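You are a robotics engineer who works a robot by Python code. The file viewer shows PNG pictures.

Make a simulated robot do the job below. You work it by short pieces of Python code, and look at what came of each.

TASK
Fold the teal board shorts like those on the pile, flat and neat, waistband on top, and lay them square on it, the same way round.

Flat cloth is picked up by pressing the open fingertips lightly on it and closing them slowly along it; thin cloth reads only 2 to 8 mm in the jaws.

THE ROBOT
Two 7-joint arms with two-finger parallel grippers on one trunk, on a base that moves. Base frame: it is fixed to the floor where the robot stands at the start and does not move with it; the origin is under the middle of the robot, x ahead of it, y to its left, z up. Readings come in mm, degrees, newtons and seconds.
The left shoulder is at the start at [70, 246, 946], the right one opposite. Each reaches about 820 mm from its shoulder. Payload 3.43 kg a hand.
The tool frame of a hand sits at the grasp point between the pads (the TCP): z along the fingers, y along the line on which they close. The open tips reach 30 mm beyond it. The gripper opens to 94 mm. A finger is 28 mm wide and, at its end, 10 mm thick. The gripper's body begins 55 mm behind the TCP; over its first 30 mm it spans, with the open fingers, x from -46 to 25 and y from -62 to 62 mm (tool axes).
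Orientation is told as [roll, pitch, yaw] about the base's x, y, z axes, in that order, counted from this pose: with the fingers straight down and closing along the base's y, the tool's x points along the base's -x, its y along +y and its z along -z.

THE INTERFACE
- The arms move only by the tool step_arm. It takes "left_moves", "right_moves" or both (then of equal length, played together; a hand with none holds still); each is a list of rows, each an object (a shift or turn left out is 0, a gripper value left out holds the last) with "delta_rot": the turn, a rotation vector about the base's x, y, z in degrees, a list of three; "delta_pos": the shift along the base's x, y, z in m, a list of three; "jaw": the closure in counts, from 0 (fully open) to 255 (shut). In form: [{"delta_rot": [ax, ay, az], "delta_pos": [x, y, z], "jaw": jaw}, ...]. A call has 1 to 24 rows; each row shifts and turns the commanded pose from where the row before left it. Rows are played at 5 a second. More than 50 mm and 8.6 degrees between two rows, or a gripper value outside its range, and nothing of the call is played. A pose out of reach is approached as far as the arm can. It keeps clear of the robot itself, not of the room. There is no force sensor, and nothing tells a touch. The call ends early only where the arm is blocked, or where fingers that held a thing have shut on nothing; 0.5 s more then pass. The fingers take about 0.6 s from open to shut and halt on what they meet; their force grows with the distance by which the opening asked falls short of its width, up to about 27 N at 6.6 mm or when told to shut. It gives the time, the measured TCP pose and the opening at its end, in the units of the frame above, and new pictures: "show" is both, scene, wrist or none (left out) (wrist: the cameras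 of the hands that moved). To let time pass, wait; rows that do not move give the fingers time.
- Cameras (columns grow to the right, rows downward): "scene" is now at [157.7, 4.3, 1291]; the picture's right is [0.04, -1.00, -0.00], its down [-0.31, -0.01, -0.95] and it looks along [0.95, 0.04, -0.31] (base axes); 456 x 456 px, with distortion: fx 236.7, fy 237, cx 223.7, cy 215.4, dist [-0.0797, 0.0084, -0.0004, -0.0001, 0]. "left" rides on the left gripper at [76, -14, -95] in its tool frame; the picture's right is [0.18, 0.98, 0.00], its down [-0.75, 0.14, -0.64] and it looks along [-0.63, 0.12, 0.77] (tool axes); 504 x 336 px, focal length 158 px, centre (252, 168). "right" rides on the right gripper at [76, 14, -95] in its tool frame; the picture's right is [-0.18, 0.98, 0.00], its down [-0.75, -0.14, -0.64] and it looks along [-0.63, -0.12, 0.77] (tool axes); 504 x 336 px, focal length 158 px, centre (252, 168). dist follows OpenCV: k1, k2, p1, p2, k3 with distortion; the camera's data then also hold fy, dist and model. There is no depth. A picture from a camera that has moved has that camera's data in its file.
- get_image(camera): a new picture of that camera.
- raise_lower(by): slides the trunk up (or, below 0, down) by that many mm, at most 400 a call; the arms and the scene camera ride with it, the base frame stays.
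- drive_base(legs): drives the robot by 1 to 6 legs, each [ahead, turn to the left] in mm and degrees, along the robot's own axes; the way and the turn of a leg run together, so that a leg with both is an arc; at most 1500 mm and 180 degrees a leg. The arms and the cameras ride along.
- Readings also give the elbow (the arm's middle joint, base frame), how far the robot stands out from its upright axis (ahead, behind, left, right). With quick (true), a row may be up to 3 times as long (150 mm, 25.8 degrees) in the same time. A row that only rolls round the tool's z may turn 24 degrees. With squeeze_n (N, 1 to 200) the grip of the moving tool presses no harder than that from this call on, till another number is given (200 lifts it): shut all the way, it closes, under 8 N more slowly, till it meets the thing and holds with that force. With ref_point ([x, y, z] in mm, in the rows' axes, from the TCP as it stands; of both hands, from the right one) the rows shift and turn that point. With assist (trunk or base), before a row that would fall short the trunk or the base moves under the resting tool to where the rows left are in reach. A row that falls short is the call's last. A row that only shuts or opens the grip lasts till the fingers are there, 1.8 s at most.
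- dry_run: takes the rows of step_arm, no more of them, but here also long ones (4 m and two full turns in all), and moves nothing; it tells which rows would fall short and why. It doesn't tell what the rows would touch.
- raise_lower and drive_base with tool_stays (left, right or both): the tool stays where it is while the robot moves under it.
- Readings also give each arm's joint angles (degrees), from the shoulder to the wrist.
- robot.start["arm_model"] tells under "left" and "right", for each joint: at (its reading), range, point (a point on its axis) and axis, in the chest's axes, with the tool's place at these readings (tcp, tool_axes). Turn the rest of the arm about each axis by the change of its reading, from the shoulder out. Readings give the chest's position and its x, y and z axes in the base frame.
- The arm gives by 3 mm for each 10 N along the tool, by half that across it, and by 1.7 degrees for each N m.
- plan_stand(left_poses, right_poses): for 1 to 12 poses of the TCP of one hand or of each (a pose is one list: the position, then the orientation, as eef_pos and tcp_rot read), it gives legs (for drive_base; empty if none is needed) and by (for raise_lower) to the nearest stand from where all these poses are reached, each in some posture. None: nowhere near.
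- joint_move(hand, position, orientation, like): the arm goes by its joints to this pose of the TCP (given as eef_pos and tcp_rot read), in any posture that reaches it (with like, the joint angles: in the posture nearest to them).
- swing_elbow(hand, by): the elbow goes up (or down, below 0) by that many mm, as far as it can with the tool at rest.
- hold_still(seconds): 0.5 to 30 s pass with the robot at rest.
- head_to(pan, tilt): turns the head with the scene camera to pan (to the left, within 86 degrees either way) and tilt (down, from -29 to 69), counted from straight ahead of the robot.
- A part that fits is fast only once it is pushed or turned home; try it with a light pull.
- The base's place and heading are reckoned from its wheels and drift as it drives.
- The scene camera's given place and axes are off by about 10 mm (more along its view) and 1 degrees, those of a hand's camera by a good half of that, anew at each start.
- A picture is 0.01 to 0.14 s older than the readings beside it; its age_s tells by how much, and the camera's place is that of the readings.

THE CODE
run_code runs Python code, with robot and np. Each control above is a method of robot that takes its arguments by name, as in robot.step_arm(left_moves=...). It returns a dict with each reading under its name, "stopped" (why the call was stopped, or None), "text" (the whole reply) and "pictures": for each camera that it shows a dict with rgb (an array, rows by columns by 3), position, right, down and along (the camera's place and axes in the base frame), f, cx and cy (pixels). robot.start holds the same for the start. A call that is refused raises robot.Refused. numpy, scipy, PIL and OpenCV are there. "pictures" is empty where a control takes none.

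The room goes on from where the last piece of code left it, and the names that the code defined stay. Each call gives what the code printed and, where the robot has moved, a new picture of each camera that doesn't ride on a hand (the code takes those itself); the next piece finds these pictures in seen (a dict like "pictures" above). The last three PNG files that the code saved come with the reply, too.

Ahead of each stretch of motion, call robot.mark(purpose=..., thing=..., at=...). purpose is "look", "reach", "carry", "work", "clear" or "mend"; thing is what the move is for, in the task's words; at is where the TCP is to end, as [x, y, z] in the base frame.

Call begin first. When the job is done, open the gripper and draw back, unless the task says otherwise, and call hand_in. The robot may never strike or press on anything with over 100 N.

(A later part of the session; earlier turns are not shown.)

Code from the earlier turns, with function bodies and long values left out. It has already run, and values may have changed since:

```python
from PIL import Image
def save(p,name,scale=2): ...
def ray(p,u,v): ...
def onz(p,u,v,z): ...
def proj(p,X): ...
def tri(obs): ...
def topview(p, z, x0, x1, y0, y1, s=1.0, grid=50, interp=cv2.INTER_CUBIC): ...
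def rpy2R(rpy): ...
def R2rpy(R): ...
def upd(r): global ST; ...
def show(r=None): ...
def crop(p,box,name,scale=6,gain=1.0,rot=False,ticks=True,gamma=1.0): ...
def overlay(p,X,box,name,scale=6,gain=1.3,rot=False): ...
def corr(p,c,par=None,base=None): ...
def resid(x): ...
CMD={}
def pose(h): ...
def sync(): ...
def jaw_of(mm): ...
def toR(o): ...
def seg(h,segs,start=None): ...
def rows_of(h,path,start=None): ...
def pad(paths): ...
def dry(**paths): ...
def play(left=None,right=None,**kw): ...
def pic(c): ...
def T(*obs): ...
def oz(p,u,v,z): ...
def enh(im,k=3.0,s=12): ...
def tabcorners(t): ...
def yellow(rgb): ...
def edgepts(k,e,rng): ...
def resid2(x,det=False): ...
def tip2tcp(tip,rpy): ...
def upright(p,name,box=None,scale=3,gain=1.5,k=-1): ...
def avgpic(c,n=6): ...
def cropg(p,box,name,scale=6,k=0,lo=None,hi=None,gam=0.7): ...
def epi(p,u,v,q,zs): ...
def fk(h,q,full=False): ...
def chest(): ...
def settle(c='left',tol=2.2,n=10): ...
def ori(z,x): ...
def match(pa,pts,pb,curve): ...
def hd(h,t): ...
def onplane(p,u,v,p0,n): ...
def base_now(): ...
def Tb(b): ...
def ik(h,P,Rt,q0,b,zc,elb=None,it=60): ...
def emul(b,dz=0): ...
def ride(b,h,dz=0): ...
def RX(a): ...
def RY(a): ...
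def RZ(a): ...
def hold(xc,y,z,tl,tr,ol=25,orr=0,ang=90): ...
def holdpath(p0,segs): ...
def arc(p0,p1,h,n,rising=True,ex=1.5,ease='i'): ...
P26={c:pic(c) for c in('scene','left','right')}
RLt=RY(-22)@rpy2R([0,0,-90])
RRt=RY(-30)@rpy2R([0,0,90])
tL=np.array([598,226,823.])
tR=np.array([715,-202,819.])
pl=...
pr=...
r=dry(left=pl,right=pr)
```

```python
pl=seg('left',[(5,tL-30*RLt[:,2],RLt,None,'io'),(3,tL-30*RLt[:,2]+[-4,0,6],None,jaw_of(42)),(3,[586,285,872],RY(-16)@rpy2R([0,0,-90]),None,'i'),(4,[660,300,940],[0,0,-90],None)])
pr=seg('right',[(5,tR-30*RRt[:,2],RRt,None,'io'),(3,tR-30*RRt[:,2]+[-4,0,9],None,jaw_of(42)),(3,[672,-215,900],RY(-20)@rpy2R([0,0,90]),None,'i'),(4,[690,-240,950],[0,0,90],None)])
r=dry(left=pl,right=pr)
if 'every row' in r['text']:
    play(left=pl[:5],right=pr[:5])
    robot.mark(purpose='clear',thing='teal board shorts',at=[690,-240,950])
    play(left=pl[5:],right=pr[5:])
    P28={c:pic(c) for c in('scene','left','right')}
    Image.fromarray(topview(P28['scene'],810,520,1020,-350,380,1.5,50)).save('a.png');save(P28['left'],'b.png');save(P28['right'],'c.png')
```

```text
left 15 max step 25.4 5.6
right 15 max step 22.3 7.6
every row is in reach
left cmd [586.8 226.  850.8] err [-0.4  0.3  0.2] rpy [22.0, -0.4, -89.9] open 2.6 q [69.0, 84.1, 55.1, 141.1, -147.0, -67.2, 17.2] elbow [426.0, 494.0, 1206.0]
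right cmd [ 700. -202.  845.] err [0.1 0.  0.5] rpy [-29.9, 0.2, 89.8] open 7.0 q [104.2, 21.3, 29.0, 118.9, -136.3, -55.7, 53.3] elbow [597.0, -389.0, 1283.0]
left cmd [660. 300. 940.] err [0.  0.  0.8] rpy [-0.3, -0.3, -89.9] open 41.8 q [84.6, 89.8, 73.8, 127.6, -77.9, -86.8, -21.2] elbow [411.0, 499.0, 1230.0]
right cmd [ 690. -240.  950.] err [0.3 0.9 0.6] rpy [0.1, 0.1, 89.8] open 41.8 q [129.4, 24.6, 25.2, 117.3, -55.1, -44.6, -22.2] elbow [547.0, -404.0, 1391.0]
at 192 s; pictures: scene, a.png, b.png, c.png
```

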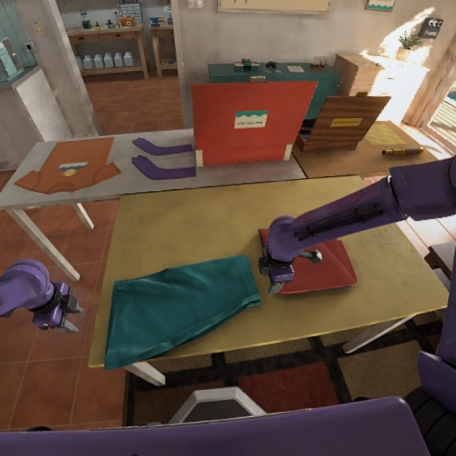

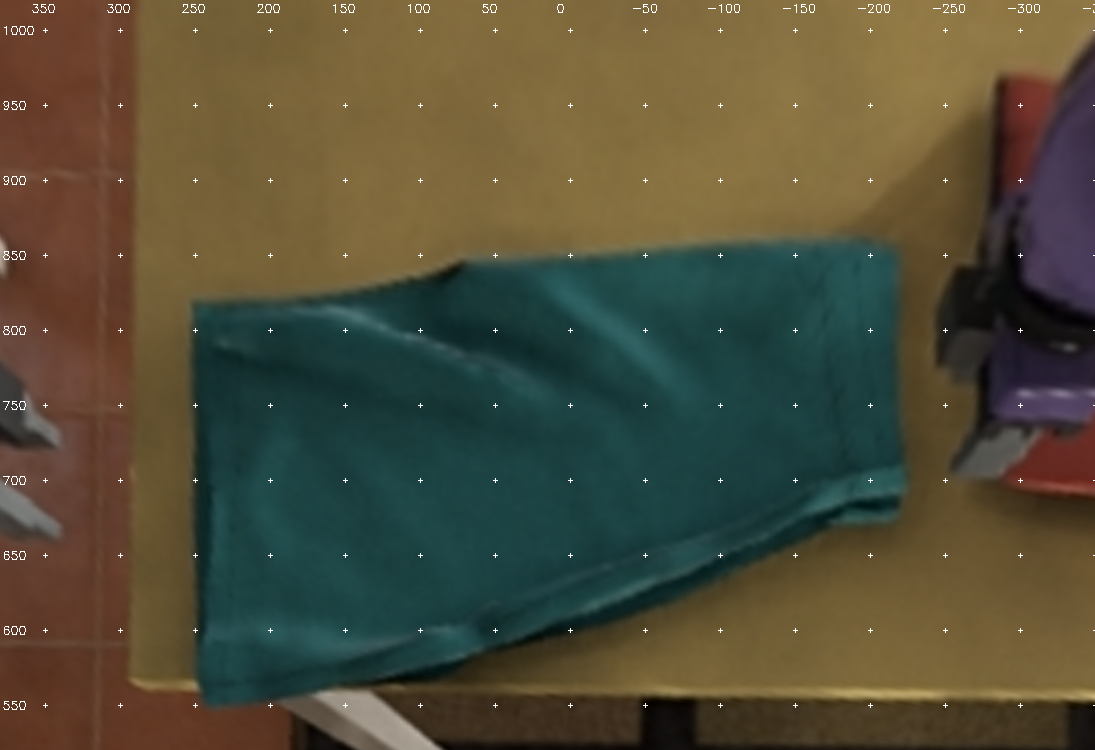

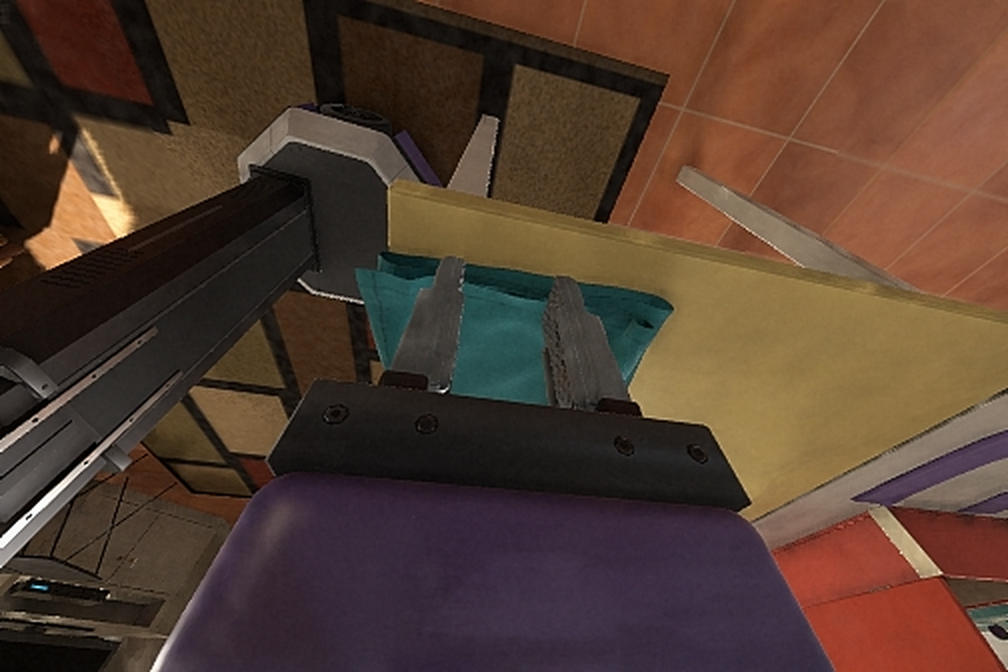

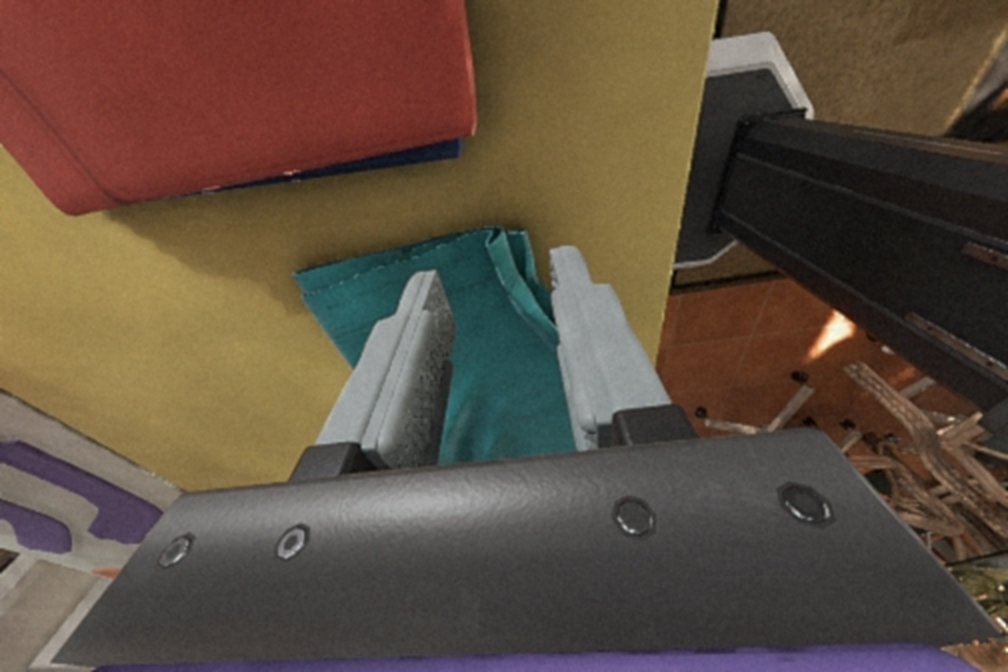

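```python
s,l,rr=P28['scene'],P28['left'],P28['right']
cropg(rr,(135,100,300,235),'a.png',7,gam=0.8)
cropg(l,(170,115,350,205),'b.png',6,gam=0.8)
cropg(s,(95,245,275,375),'c.png',6,gam=0.9)
```

```text
at 192 s; pictures: a.png, b.png, c.png
```

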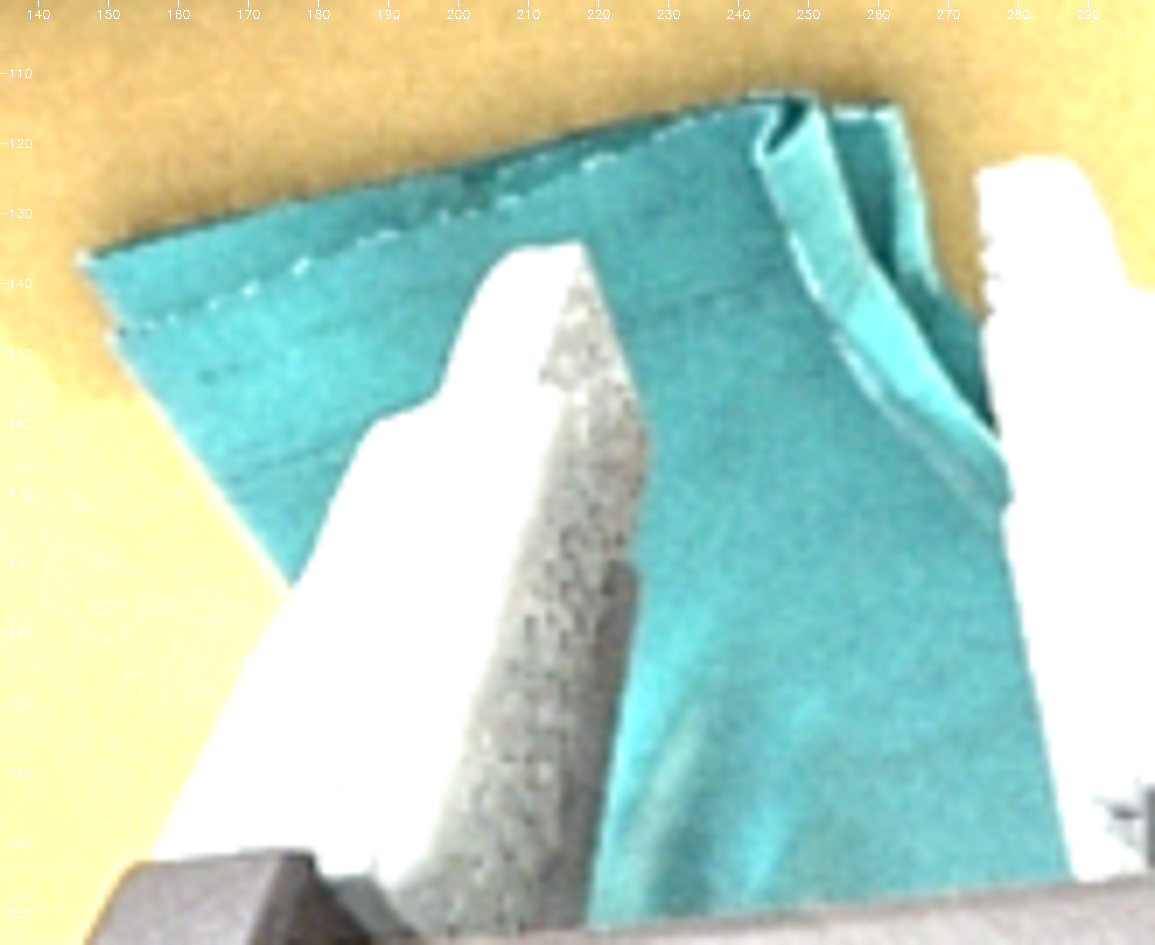

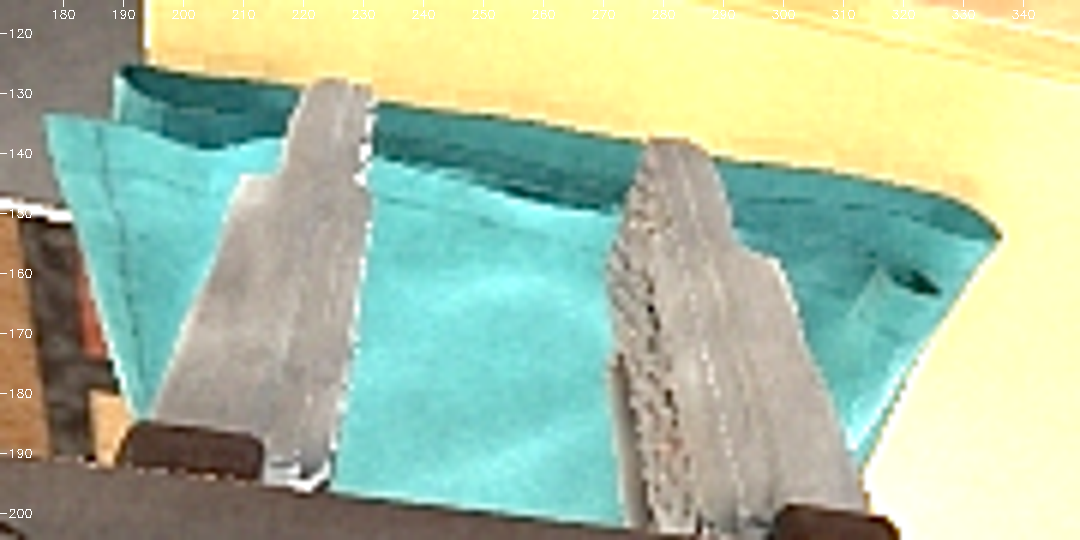

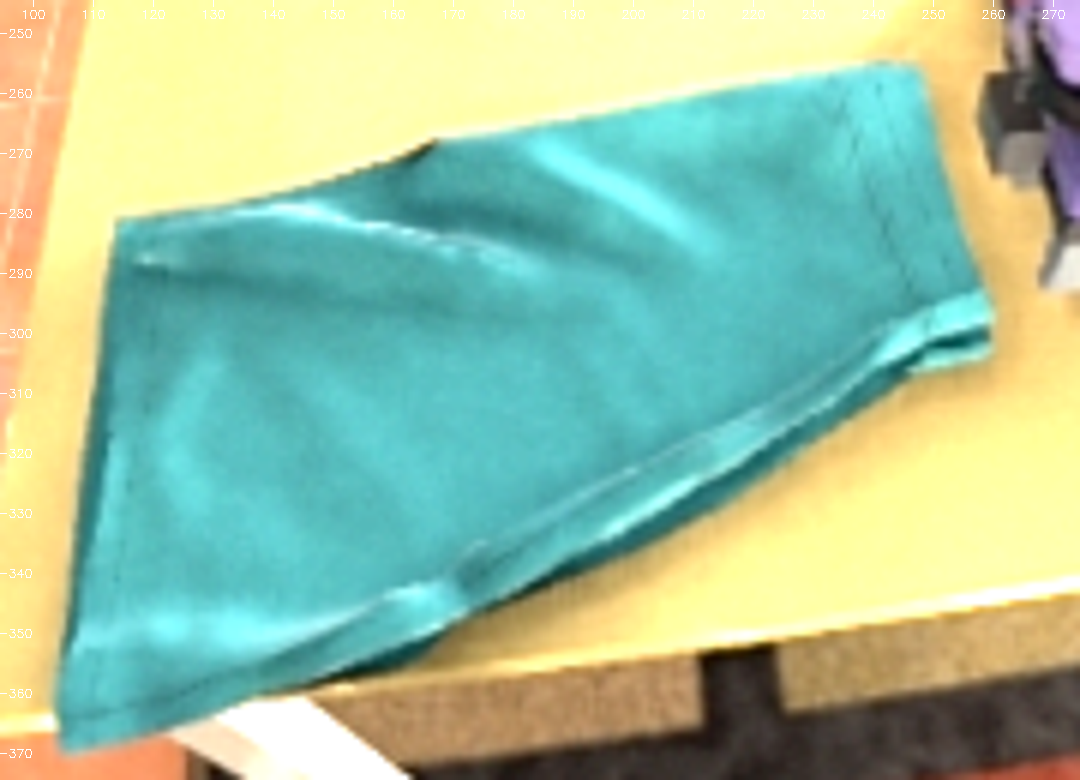

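```python
pl=seg('left',[(9,[690,60,925],[0,0,-125],jaw_of(52),'io')])
r=dry(left=pl)
if 'every row' in r['text']:
    robot.mark(purpose='reach',thing='teal board shorts waistband',at=[690,60,925])
    play(left=pl)
    P29={c:pic(c) for c in('scene','left')}
    save(P29['left'],'a.png'); cropg(P29['left'],(60,0,330,205),'b.png',4,gam=1.0)
```

```text
left 9 max step 34.5 5.0
every row is in reach
left cmd [690.  60. 925.] err [-0.6 -0.1 -0.2] rpy [0.0, 0.0, -124.6] open 51.8 q [81.1, 42.8, 77.0, 115.9, -77.8, -90.6, -18.3] elbow [603.0, 372.0, 1198.0]
at 195 s; pictures: scene, a.png, b.png
```

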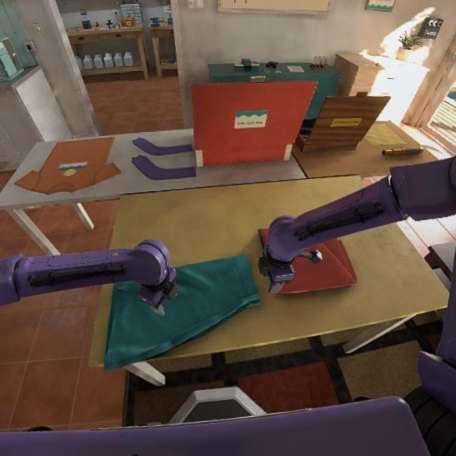

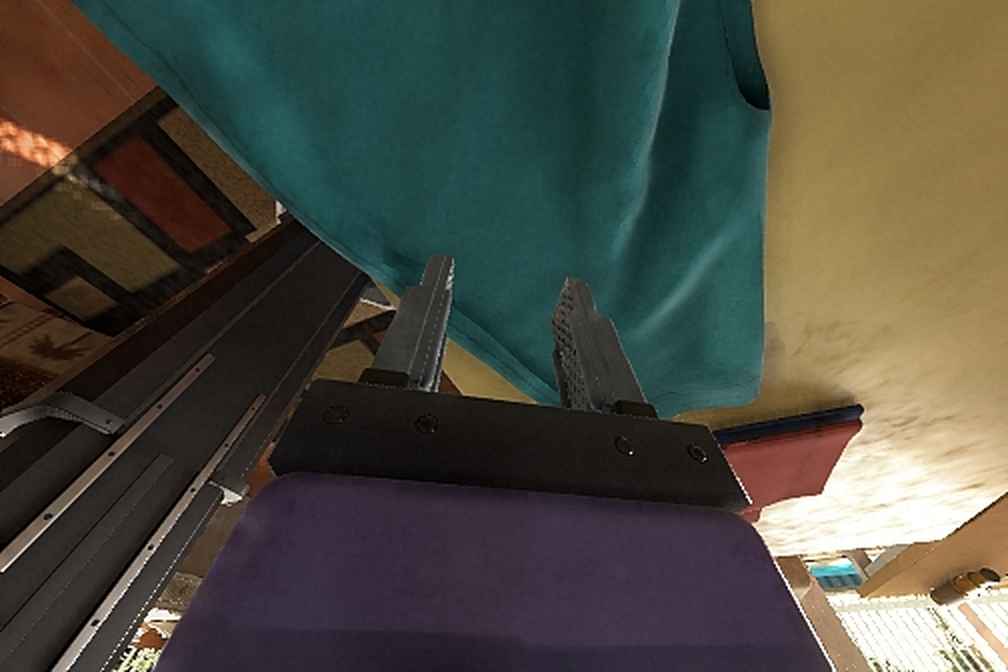

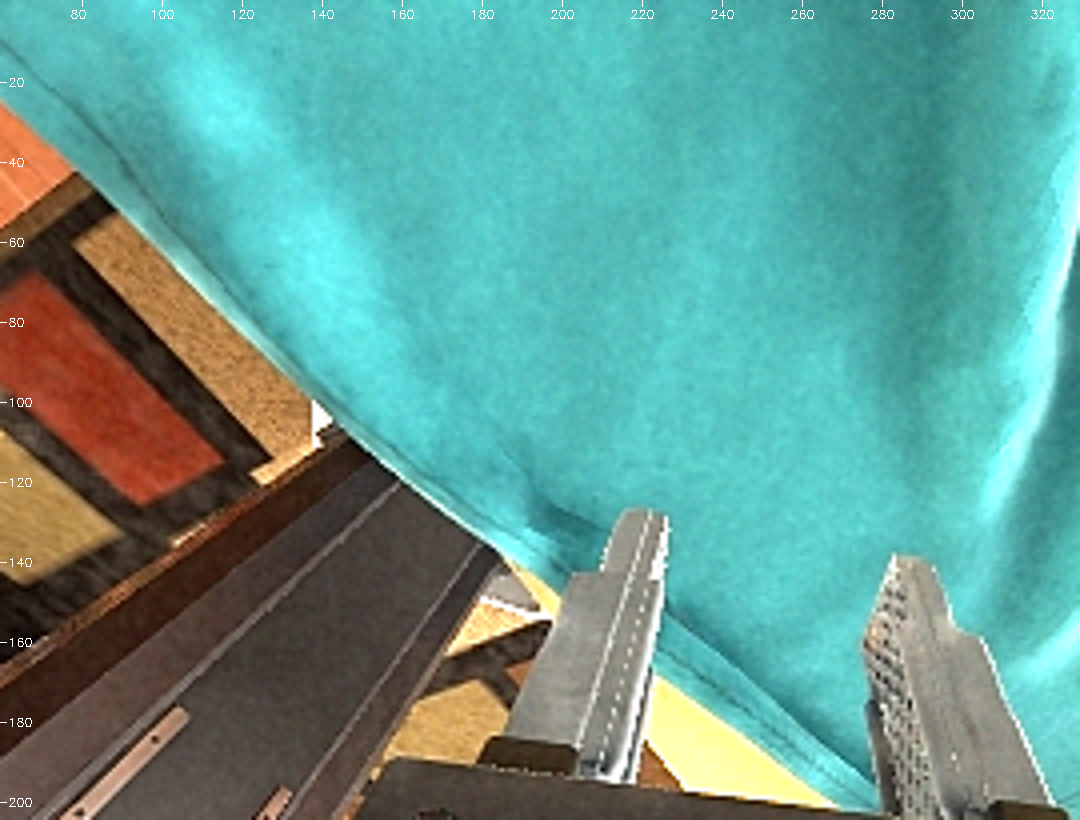

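```python
def hold2(c,ang,tl,sp=136.,lean=0):
    """c: midpoint of the two fingertip centres; ang 0: band along y (left hand at +y), -90: left hand far.
    tl: fingers tilted toward the local +x"""
    Q=RZ(ang);out=[]
    for sg,yaw in((1,-90),(-1,90)):
        Rm=Q@RY(-tl)@RX(-sg*lean)@rpy2R([0,0,yaw]);tip=np.array(c,float)+Q@np.array([0,sg*sp/2,0])
        out.append((tip-30*Rm[:,2],Rm))
    return out
def hp2(p0,segs,j=255):
    L=[];Rr=[];p=np.array(p0,float)
    for n,p1,*e in segs:
        p1=np.array(p1,float);e=e[0] if e else ''
        for i in range(1,n+1):
            t=i/n
            if e=='io': t=0.5*t+0.5*(0.5-0.5*np.cos(np.pi*t))
            elif e=='o': t=0.5*t+0.5*np.sin(np.pi/2*t)
            elif e=='i': t=0.5*t+0.5*(1-np.cos(np.pi/2*t))
            v=p+(p1-p)*t;a,b=hold2(v[:3],*v[3:]);L.append((a[0],a[1],j));Rr.append((b[0],b[1],j))
        p=p1
    return L,Rr
for b in([450,-140,-15],[430,-150,-15],[430,-150,-22]):
    E=emul(b);print(b)
    G=[770,-200,806,-90,5,136,0]
    a,c=hold2([770,-200,860],-90,5)
    pl=seg('left',[(5,a[0],a[1],None)],start=ride(b,'left'));pr=seg('right',[(5,c[0],c[1],None)],start=ride(b,'right'))
    l_,r_=hp2([770,-200,860,-90,5,136,0],[(1,G),(4,[800,-60,1100,-90,0,136,0]),(2,[830,-60,1290,-80,0,136,0]),(4,[1020,-380,1280,-2,35,136,0]),(4,[690,-370,1060,-2,10,136,0]),(4,[920,-380,845,-2,-25,136,0])])
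    dry(left=E(pl+l_),right=E(pr+r_))
```

```text
[450, -140, -15]
left 24 max step 96.3 21.4
right 24 max step 111.9 21.4
right hand would fall short: row 20, 21 (row 20: joint 4 at its end (1 is at the shoulder); short by 73.0 mm and 4.0 degrees; another posture of the arm reaches the last pose; with assist the robot looks for a place from which the rows are in reach)
[430, -150, -15]
left 24 max step 96.3 21.4
right 24 max step 111.9 21.4
right hand would fall short: row 20 (row 20: joint 4 at its end (1 is at the shoulder); short by 48.0 mm and 3.0 degrees; another posture of the arm reaches the last pose; with assist the robot looks for a place from which the rows are in reach)
[430, -150, -22]
left 24 max step 96.3 21.4
right 24 max step 111.9 21.4
right hand would fall short: row 12, 24 (row 12: the arm would meet the robot's body; short by 48.0 mm and 2.0 degrees; the last pose is in reach with the trunk moved by -50.0 mm; with assist the robot looks for a place from which the rows are in reach)
at 195 s; pictures: scene
```

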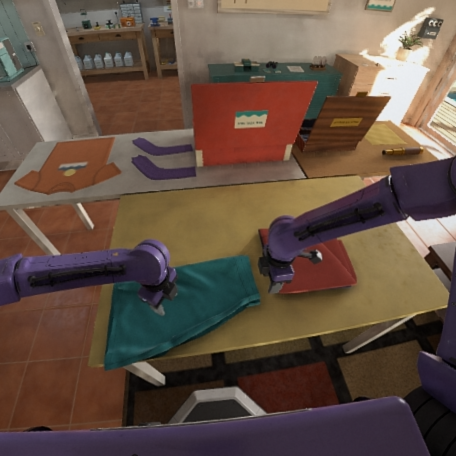

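```python
pl=seg('left',[(9,[823,54,880],[0,0,-179],jaw_of(76),'io')])
pr=seg('right',[(2,[675,-215,945],[0,0,80],None,'i'),(12,[611,54,880],[0,0,0],jaw_of(76),'o')])
r=dry(left=pl,right=pr)
if 'every row' in r['text']:
    robot.mark(purpose='reach',thing='teal board shorts at the cross fold line',at=[611,54,880])
    play(left=pl,right=pr)
    P30={c:pic(c) for c in('scene','left','right')}
    Image.fromarray(topview(P30['left'],812,740,920,-80,190,4,20)).save('a.png')
    Image.fromarray(topview(P30['right'],812,520,700,-80,190,4,20)).save('b.png')
    save(P30['left'],'c.png')
```

```text
left 14 max step 20.0 7.7
right 14 max step 30.4 8.6
every row is in reach
left cmd [823.  54. 880.] err [-0.5  0.1  0.2] rpy [-0.1, -0.1, -178.9] open 76.6 q [73.0, 28.8, 85.0, 80.0, -76.6, -89.1, -95.3] elbow [626.0, 308.0, 1160.0]
right cmd [611.  54. 880.] err [0.5 1.  0.5] rpy [0.0, 0.3, -0.1] open 75.8 q [104.5, -16.4, 50.0, 93.7, -59.5, -54.0, 108.8] elbow [604.0, -194.0, 1291.0]
at 199 s; pictures: scene, a.png, b.png, c.png
```

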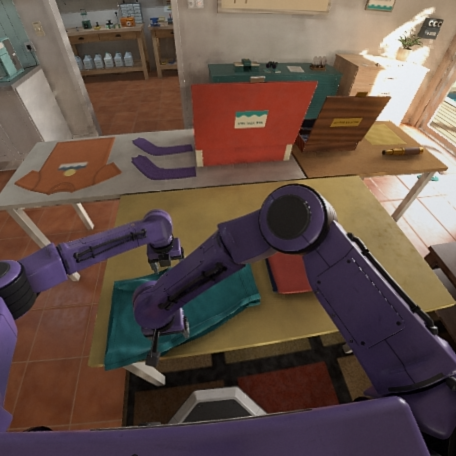

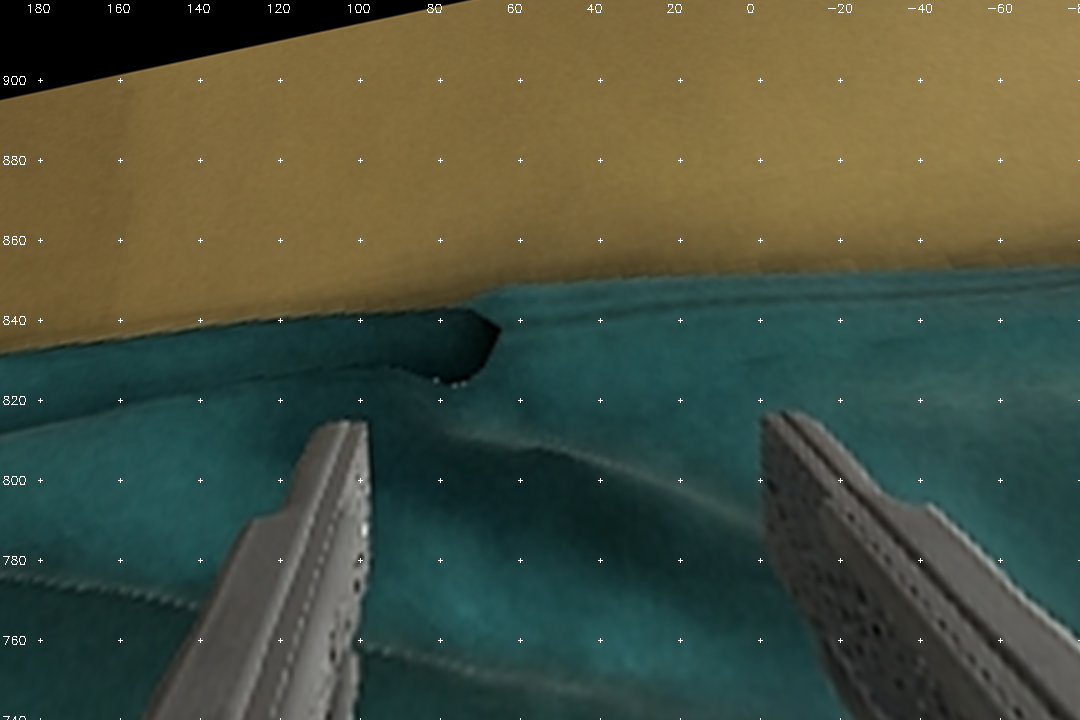

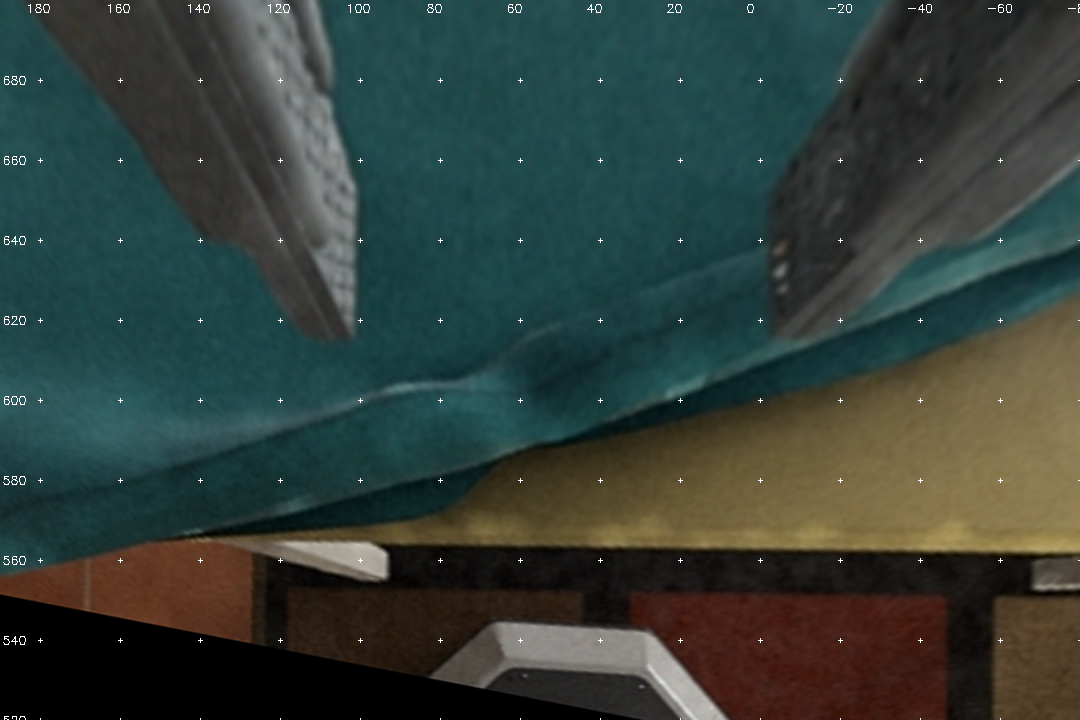

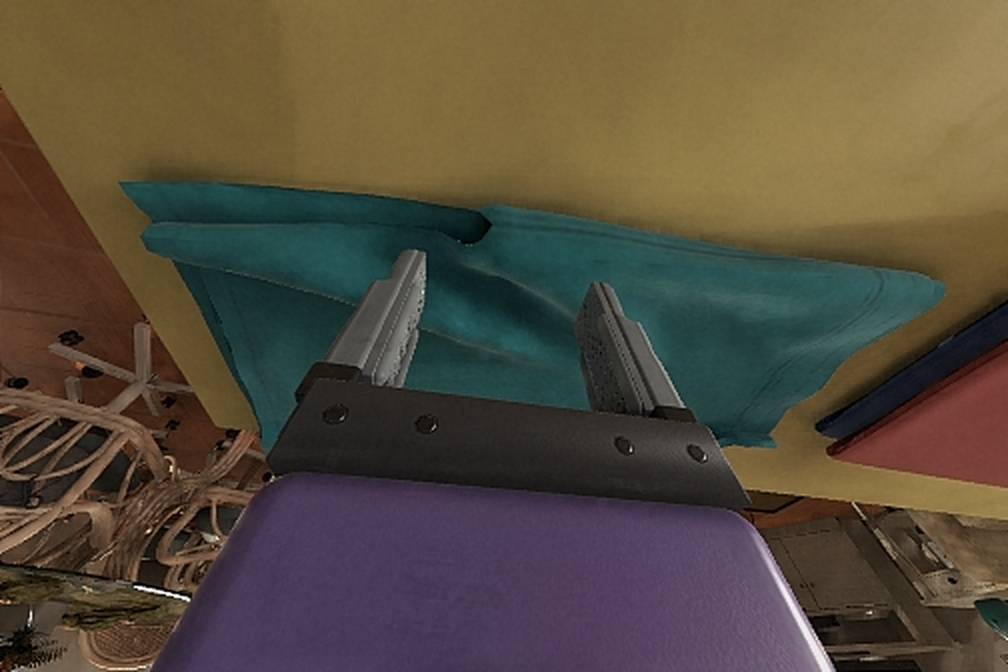

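```python
play(left=seg('left',[(4,[817,54,834],[0,0,-180],None,'o')]),right=seg('right',[(4,[617,54,834],[0,0,0],None,'o')]))
```

```text
left cmd [817.  54. 834.] err [-0.3 -0.5  2. ] rpy [0.1, 0.0, -179.7] open 75.5 q [68.8, 27.0, 84.0, 76.3, -81.1, -83.9, -98.8] elbow [622.0, 300.0, 1138.0]
right cmd [617.  54. 834.] err [0.5 0.7 1.7] rpy [0.0, 0.2, -0.1] open 75.8 q [93.4, -14.7, 49.8, 87.6, -67.9, -57.5, 110.1] elbow [611.0, -203.0, 1236.0]
at 200 s; pictures: scene
```

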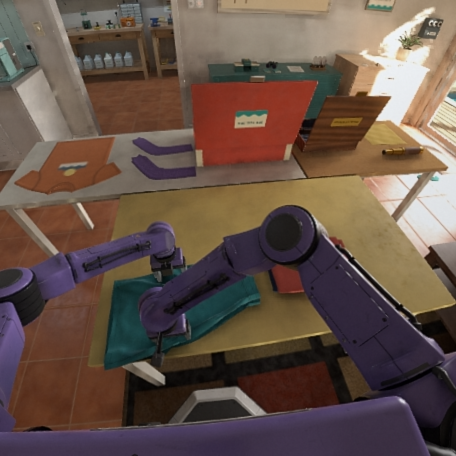

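```python
play(left=seg('left',[(1,[817,54,832.5],None,None),(11,None,None,255),(1,None,None,255)]),right=seg('right',[(1,[617,54,832.5],None,None),(11,None,None,255),(1,None,None,255)]))
robot.mark(purpose='work',thing='teal board shorts, cross fold',at=[617,54,885])
play(left=seg('left',[(4,[817,54,885],None,None,'io')]),right=seg('right',[(4,[617,54,885],None,None,'io')]))
P31={c:pic(c) for c in('scene','left','right')}
cropg(P31['left'],(100,60,420,215),'a.png',4,gam=0.9);cropg(P31['right'],(90,60,410,235),'b.png',4,gam=0.9)
```

```text
STOPPED stopped in row 9 (left hand): the held thing left the tool; the commanded pose is now the measured one
time: 204.8
left_eef_pos: [817.1, 53.2, 836.9]
left_tcp_rot: [0.0, -0.4, -179.9]
left_opening: 19.2
left_joint angles: [69.2, 26.7, 83.7, 75.9, -80.2, -84.2, -99.2]
left_elbow: [623.0, 299.0, 1139.0]
right_eef_pos: [617.6, 54.9, 836.2]
right_tcp_rot: [0.3, -0.1, 0.1]
right_opening: 19.2
right_joint angles: [93.9, -14.9, 49.6, 88.0, -68.3, -56.8, 110.3]
right_elbow: [611.0, -202.0, 1238.0]
left joints allow a turn about the tool's z of: [70.0, -330.0]
right joints allow a turn about the tool's z of: [60.0, -290.0]
trunk travel left (down, up): [-819.0, 21.0]
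robot x, y, heading: [275.7, -25.1, -3.8]
stands out: [640.0, 270.0, 420.0, 310.0]
chest position: [276.4, -29.4, 1243.9]
chest axes: [[0.9978, -0.066, 0.0006], [0.066, 0.9978, 0.0], [-0.0006, 0.0, 1.0]]
head pan, tilt: [-5.0, 48.0]
stopped in row 9 (left hand): the held thing left the tool; the commanded pose is now the measured one
left cmd [817.1  53.2 836.9] err [0. 0. 0.] rpy [0.0, -0.4, -179.9] open 19.2 q [69.2, 26.7, 83.7, 75.9, -80.2, -84.2, -99.2] elbow [623.0, 299.0, 1139.0]
right cmd [617.6  54.9 836.2] err [0. 0. 0.] rpy [0.3, -0.1, 0.1] open 19.2 q [93.9, -14.9, 49.6, 88.0, -68.3, -56.8, 110.3] elbow [611.0, -202.0, 1238.0]
left cmd [817.  54. 885.] err [ 0.9  0.2 -1.8] rpy [0.0, -0.5, -179.9] open 6.7 q [74.5, 29.5, 83.6, 81.7, -75.1, -88.9, -95.6] elbow [626.0, 312.0, 1164.0]
right cmd [617.  54. 885.] err [ 0.7  0.1 -0.3] rpy [0.3, -0.2, 0.1] open 8.5 q [100.8, -12.1, 54.0, 94.0, -63.9, -60.1, 111.4] elbow [612.0, -214.0, 1273.0]
at 206 s; pictures: scene, a.png, b.png
```

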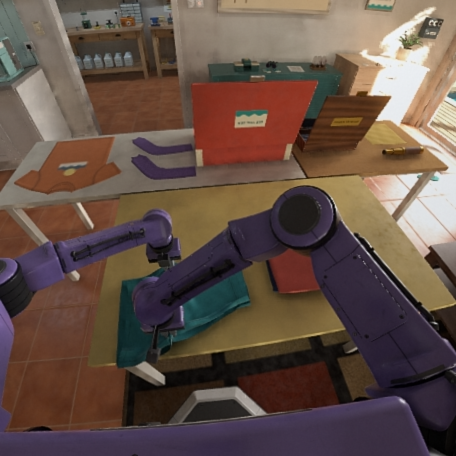

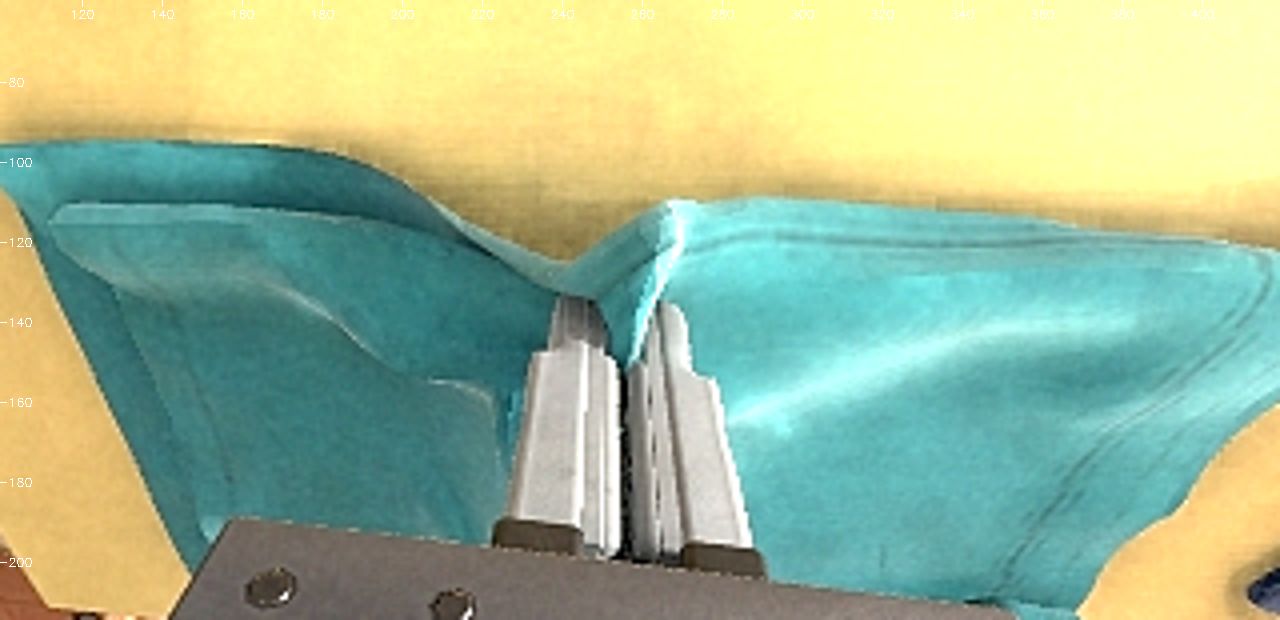

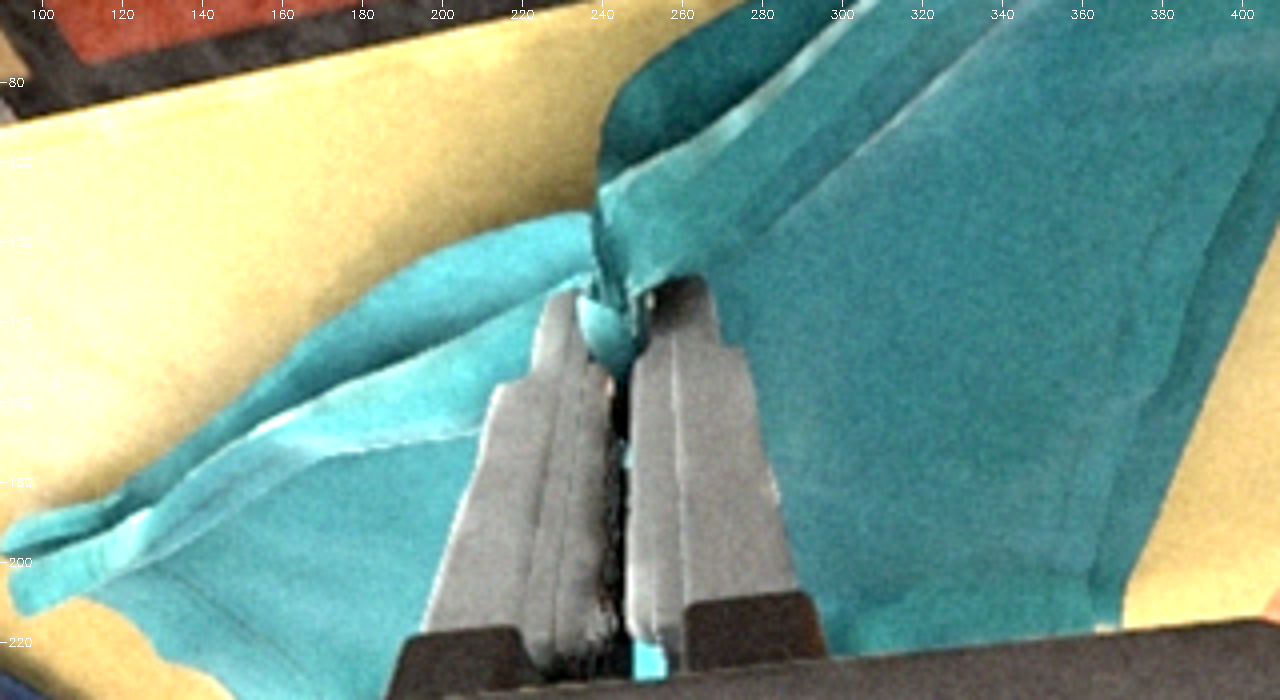

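```python
rr,l=P31['right'],P31['left']
X=[[x,y,803] for x,y in((623,-60),(602,15),(589,54),(572,90),(565,140))]+[[595,54,z] for z in(820,835,850,865)]
overlay(rr,X,(170,50,330,190),'a.png',7,2.0)
X=[[x,y,803] for x,y in((853,-60),(850,15),(848,54),(842,90),(838,140))]+[[845,54,z] for z in(820,835,850,865)]
overlay(l,X,(170,70,330,190),'b.png',7,2.4)
cropg(P31['scene'],(100,235,270,375),'c.png',6)
```

```text
at 206 s; pictures: a.png, b.png, c.png
```

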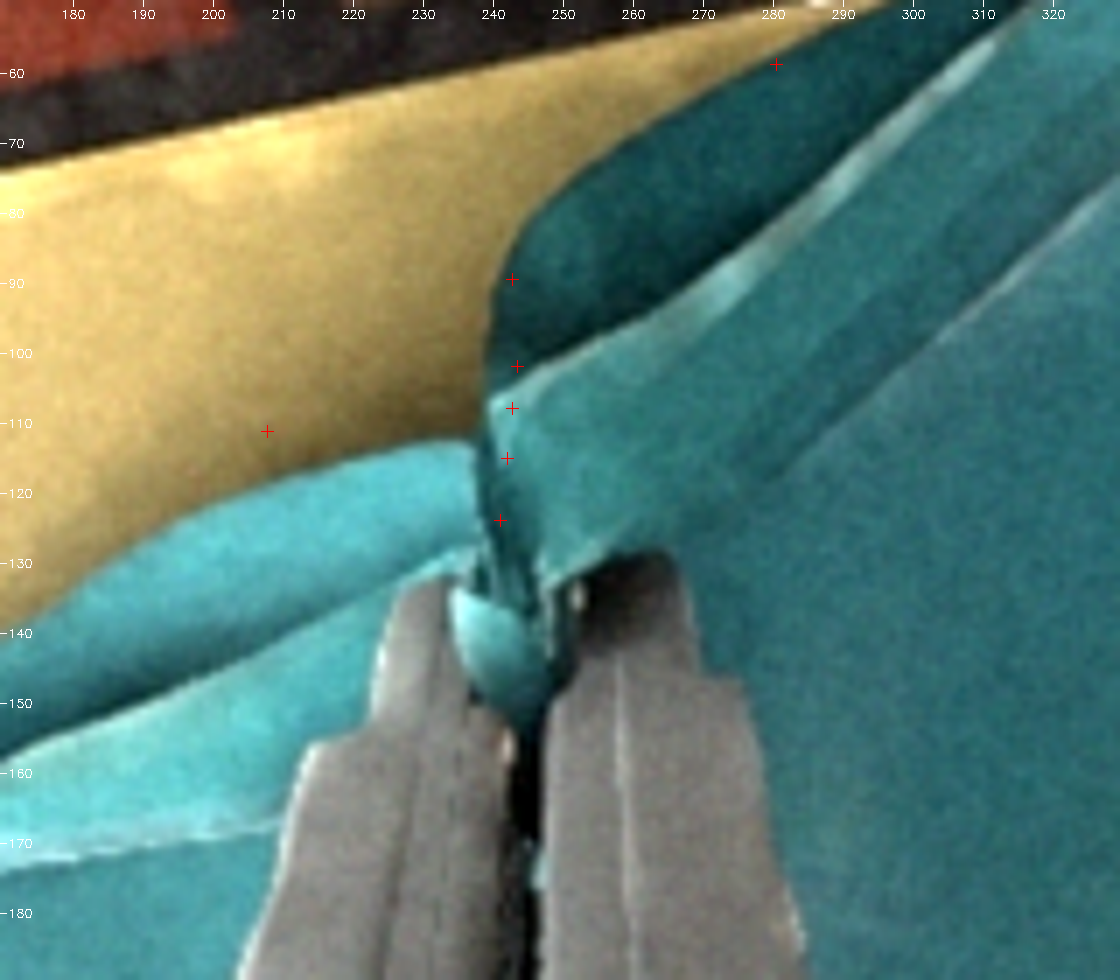

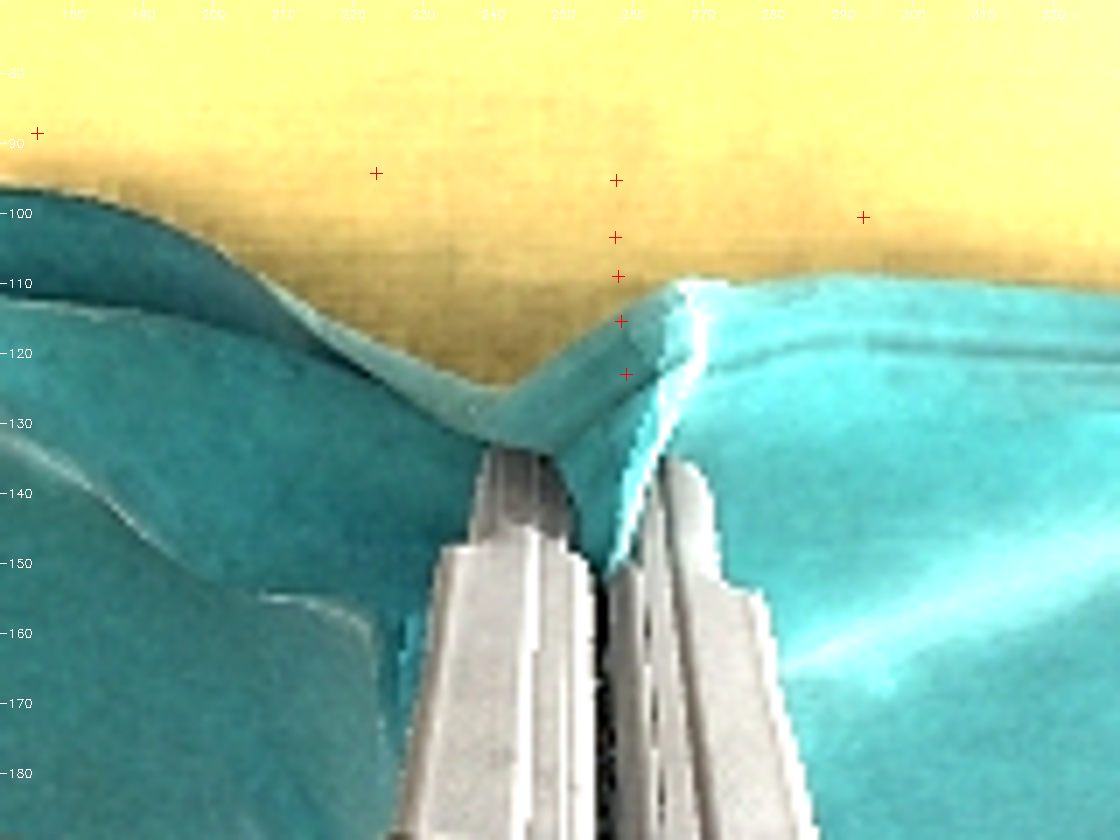

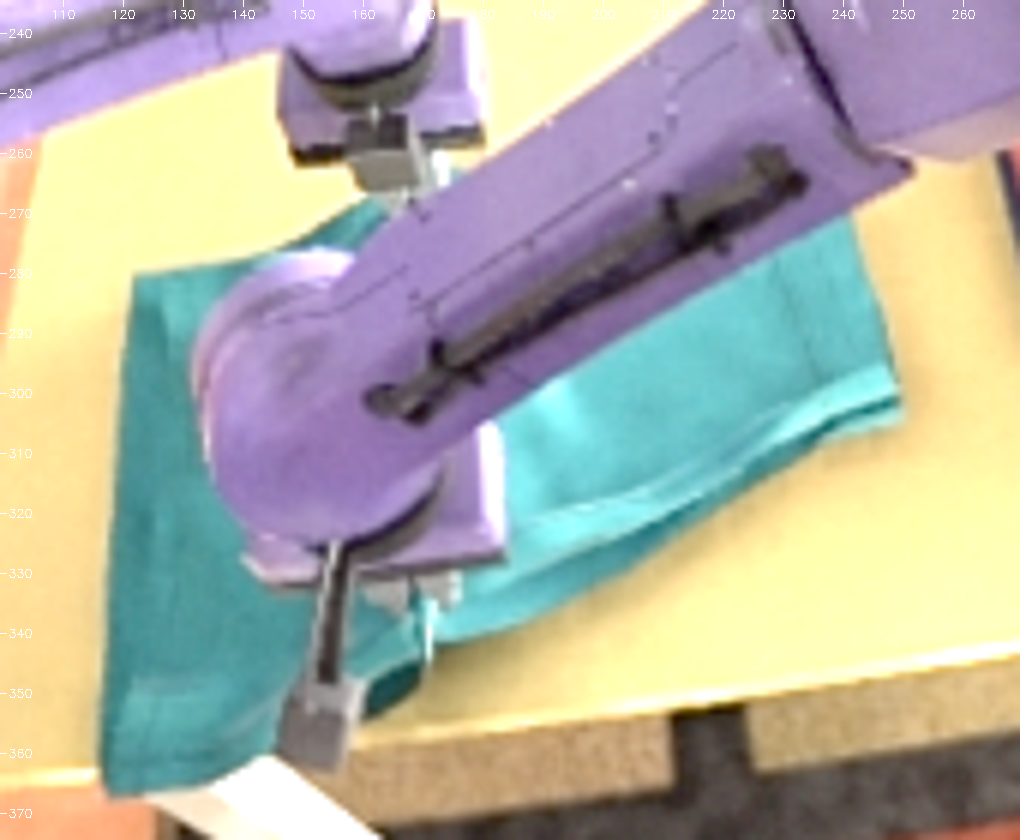

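```python
G0=[717,54,855,-90,0,200,0]
G1=[740,30,1090,-90,0,203,0]
G2=[760,-20,1110,-45,0,203,0]
pl,pr=hp2(G0,[(11,G1,'i'),(8,G2,'o')])
r=dry(left=pl,right=pr)
if 'every row' in r['text']:
    robot.mark(purpose='work',thing='teal board shorts, cross fold',at=[float(v) for v in pr[-1][0]])
    play(left=pl,right=pr); settle('scene')
    P32={c:pic(c) for c in('scene','left','right')}
    cropg(P32['scene'],(110,150,290,350),'a.png',5);save(P32['left'],'b.png');save(P32['right'],'c.png')
```

```text
left 19 max step 27.7 7.2
right 19 max step 27.7 7.2
every row is in reach
left cmd [ 831.8   51.8 1140. ] err [ 0.9  0.6 -2.3] rpy [0.1, 0.0, -135.2] open 6.7 q [107.0, 30.5, 80.5, 84.7, -39.8, -110.3, -42.7] elbow [625.0, 316.0, 1312.0]
right cmd [ 688.2  -91.8 1140. ] err [ 1.3  0.6 -1.4] rpy [0.0, 0.0, 44.8] open 8.1 q [115.3, 27.6, 78.5, 108.7, -37.4, -100.9, 60.3] elbow [570.0, -404.0, 1348.9]
settled after 2 0
at 213 s; pictures: scene, a.png, b.png, c.png
```

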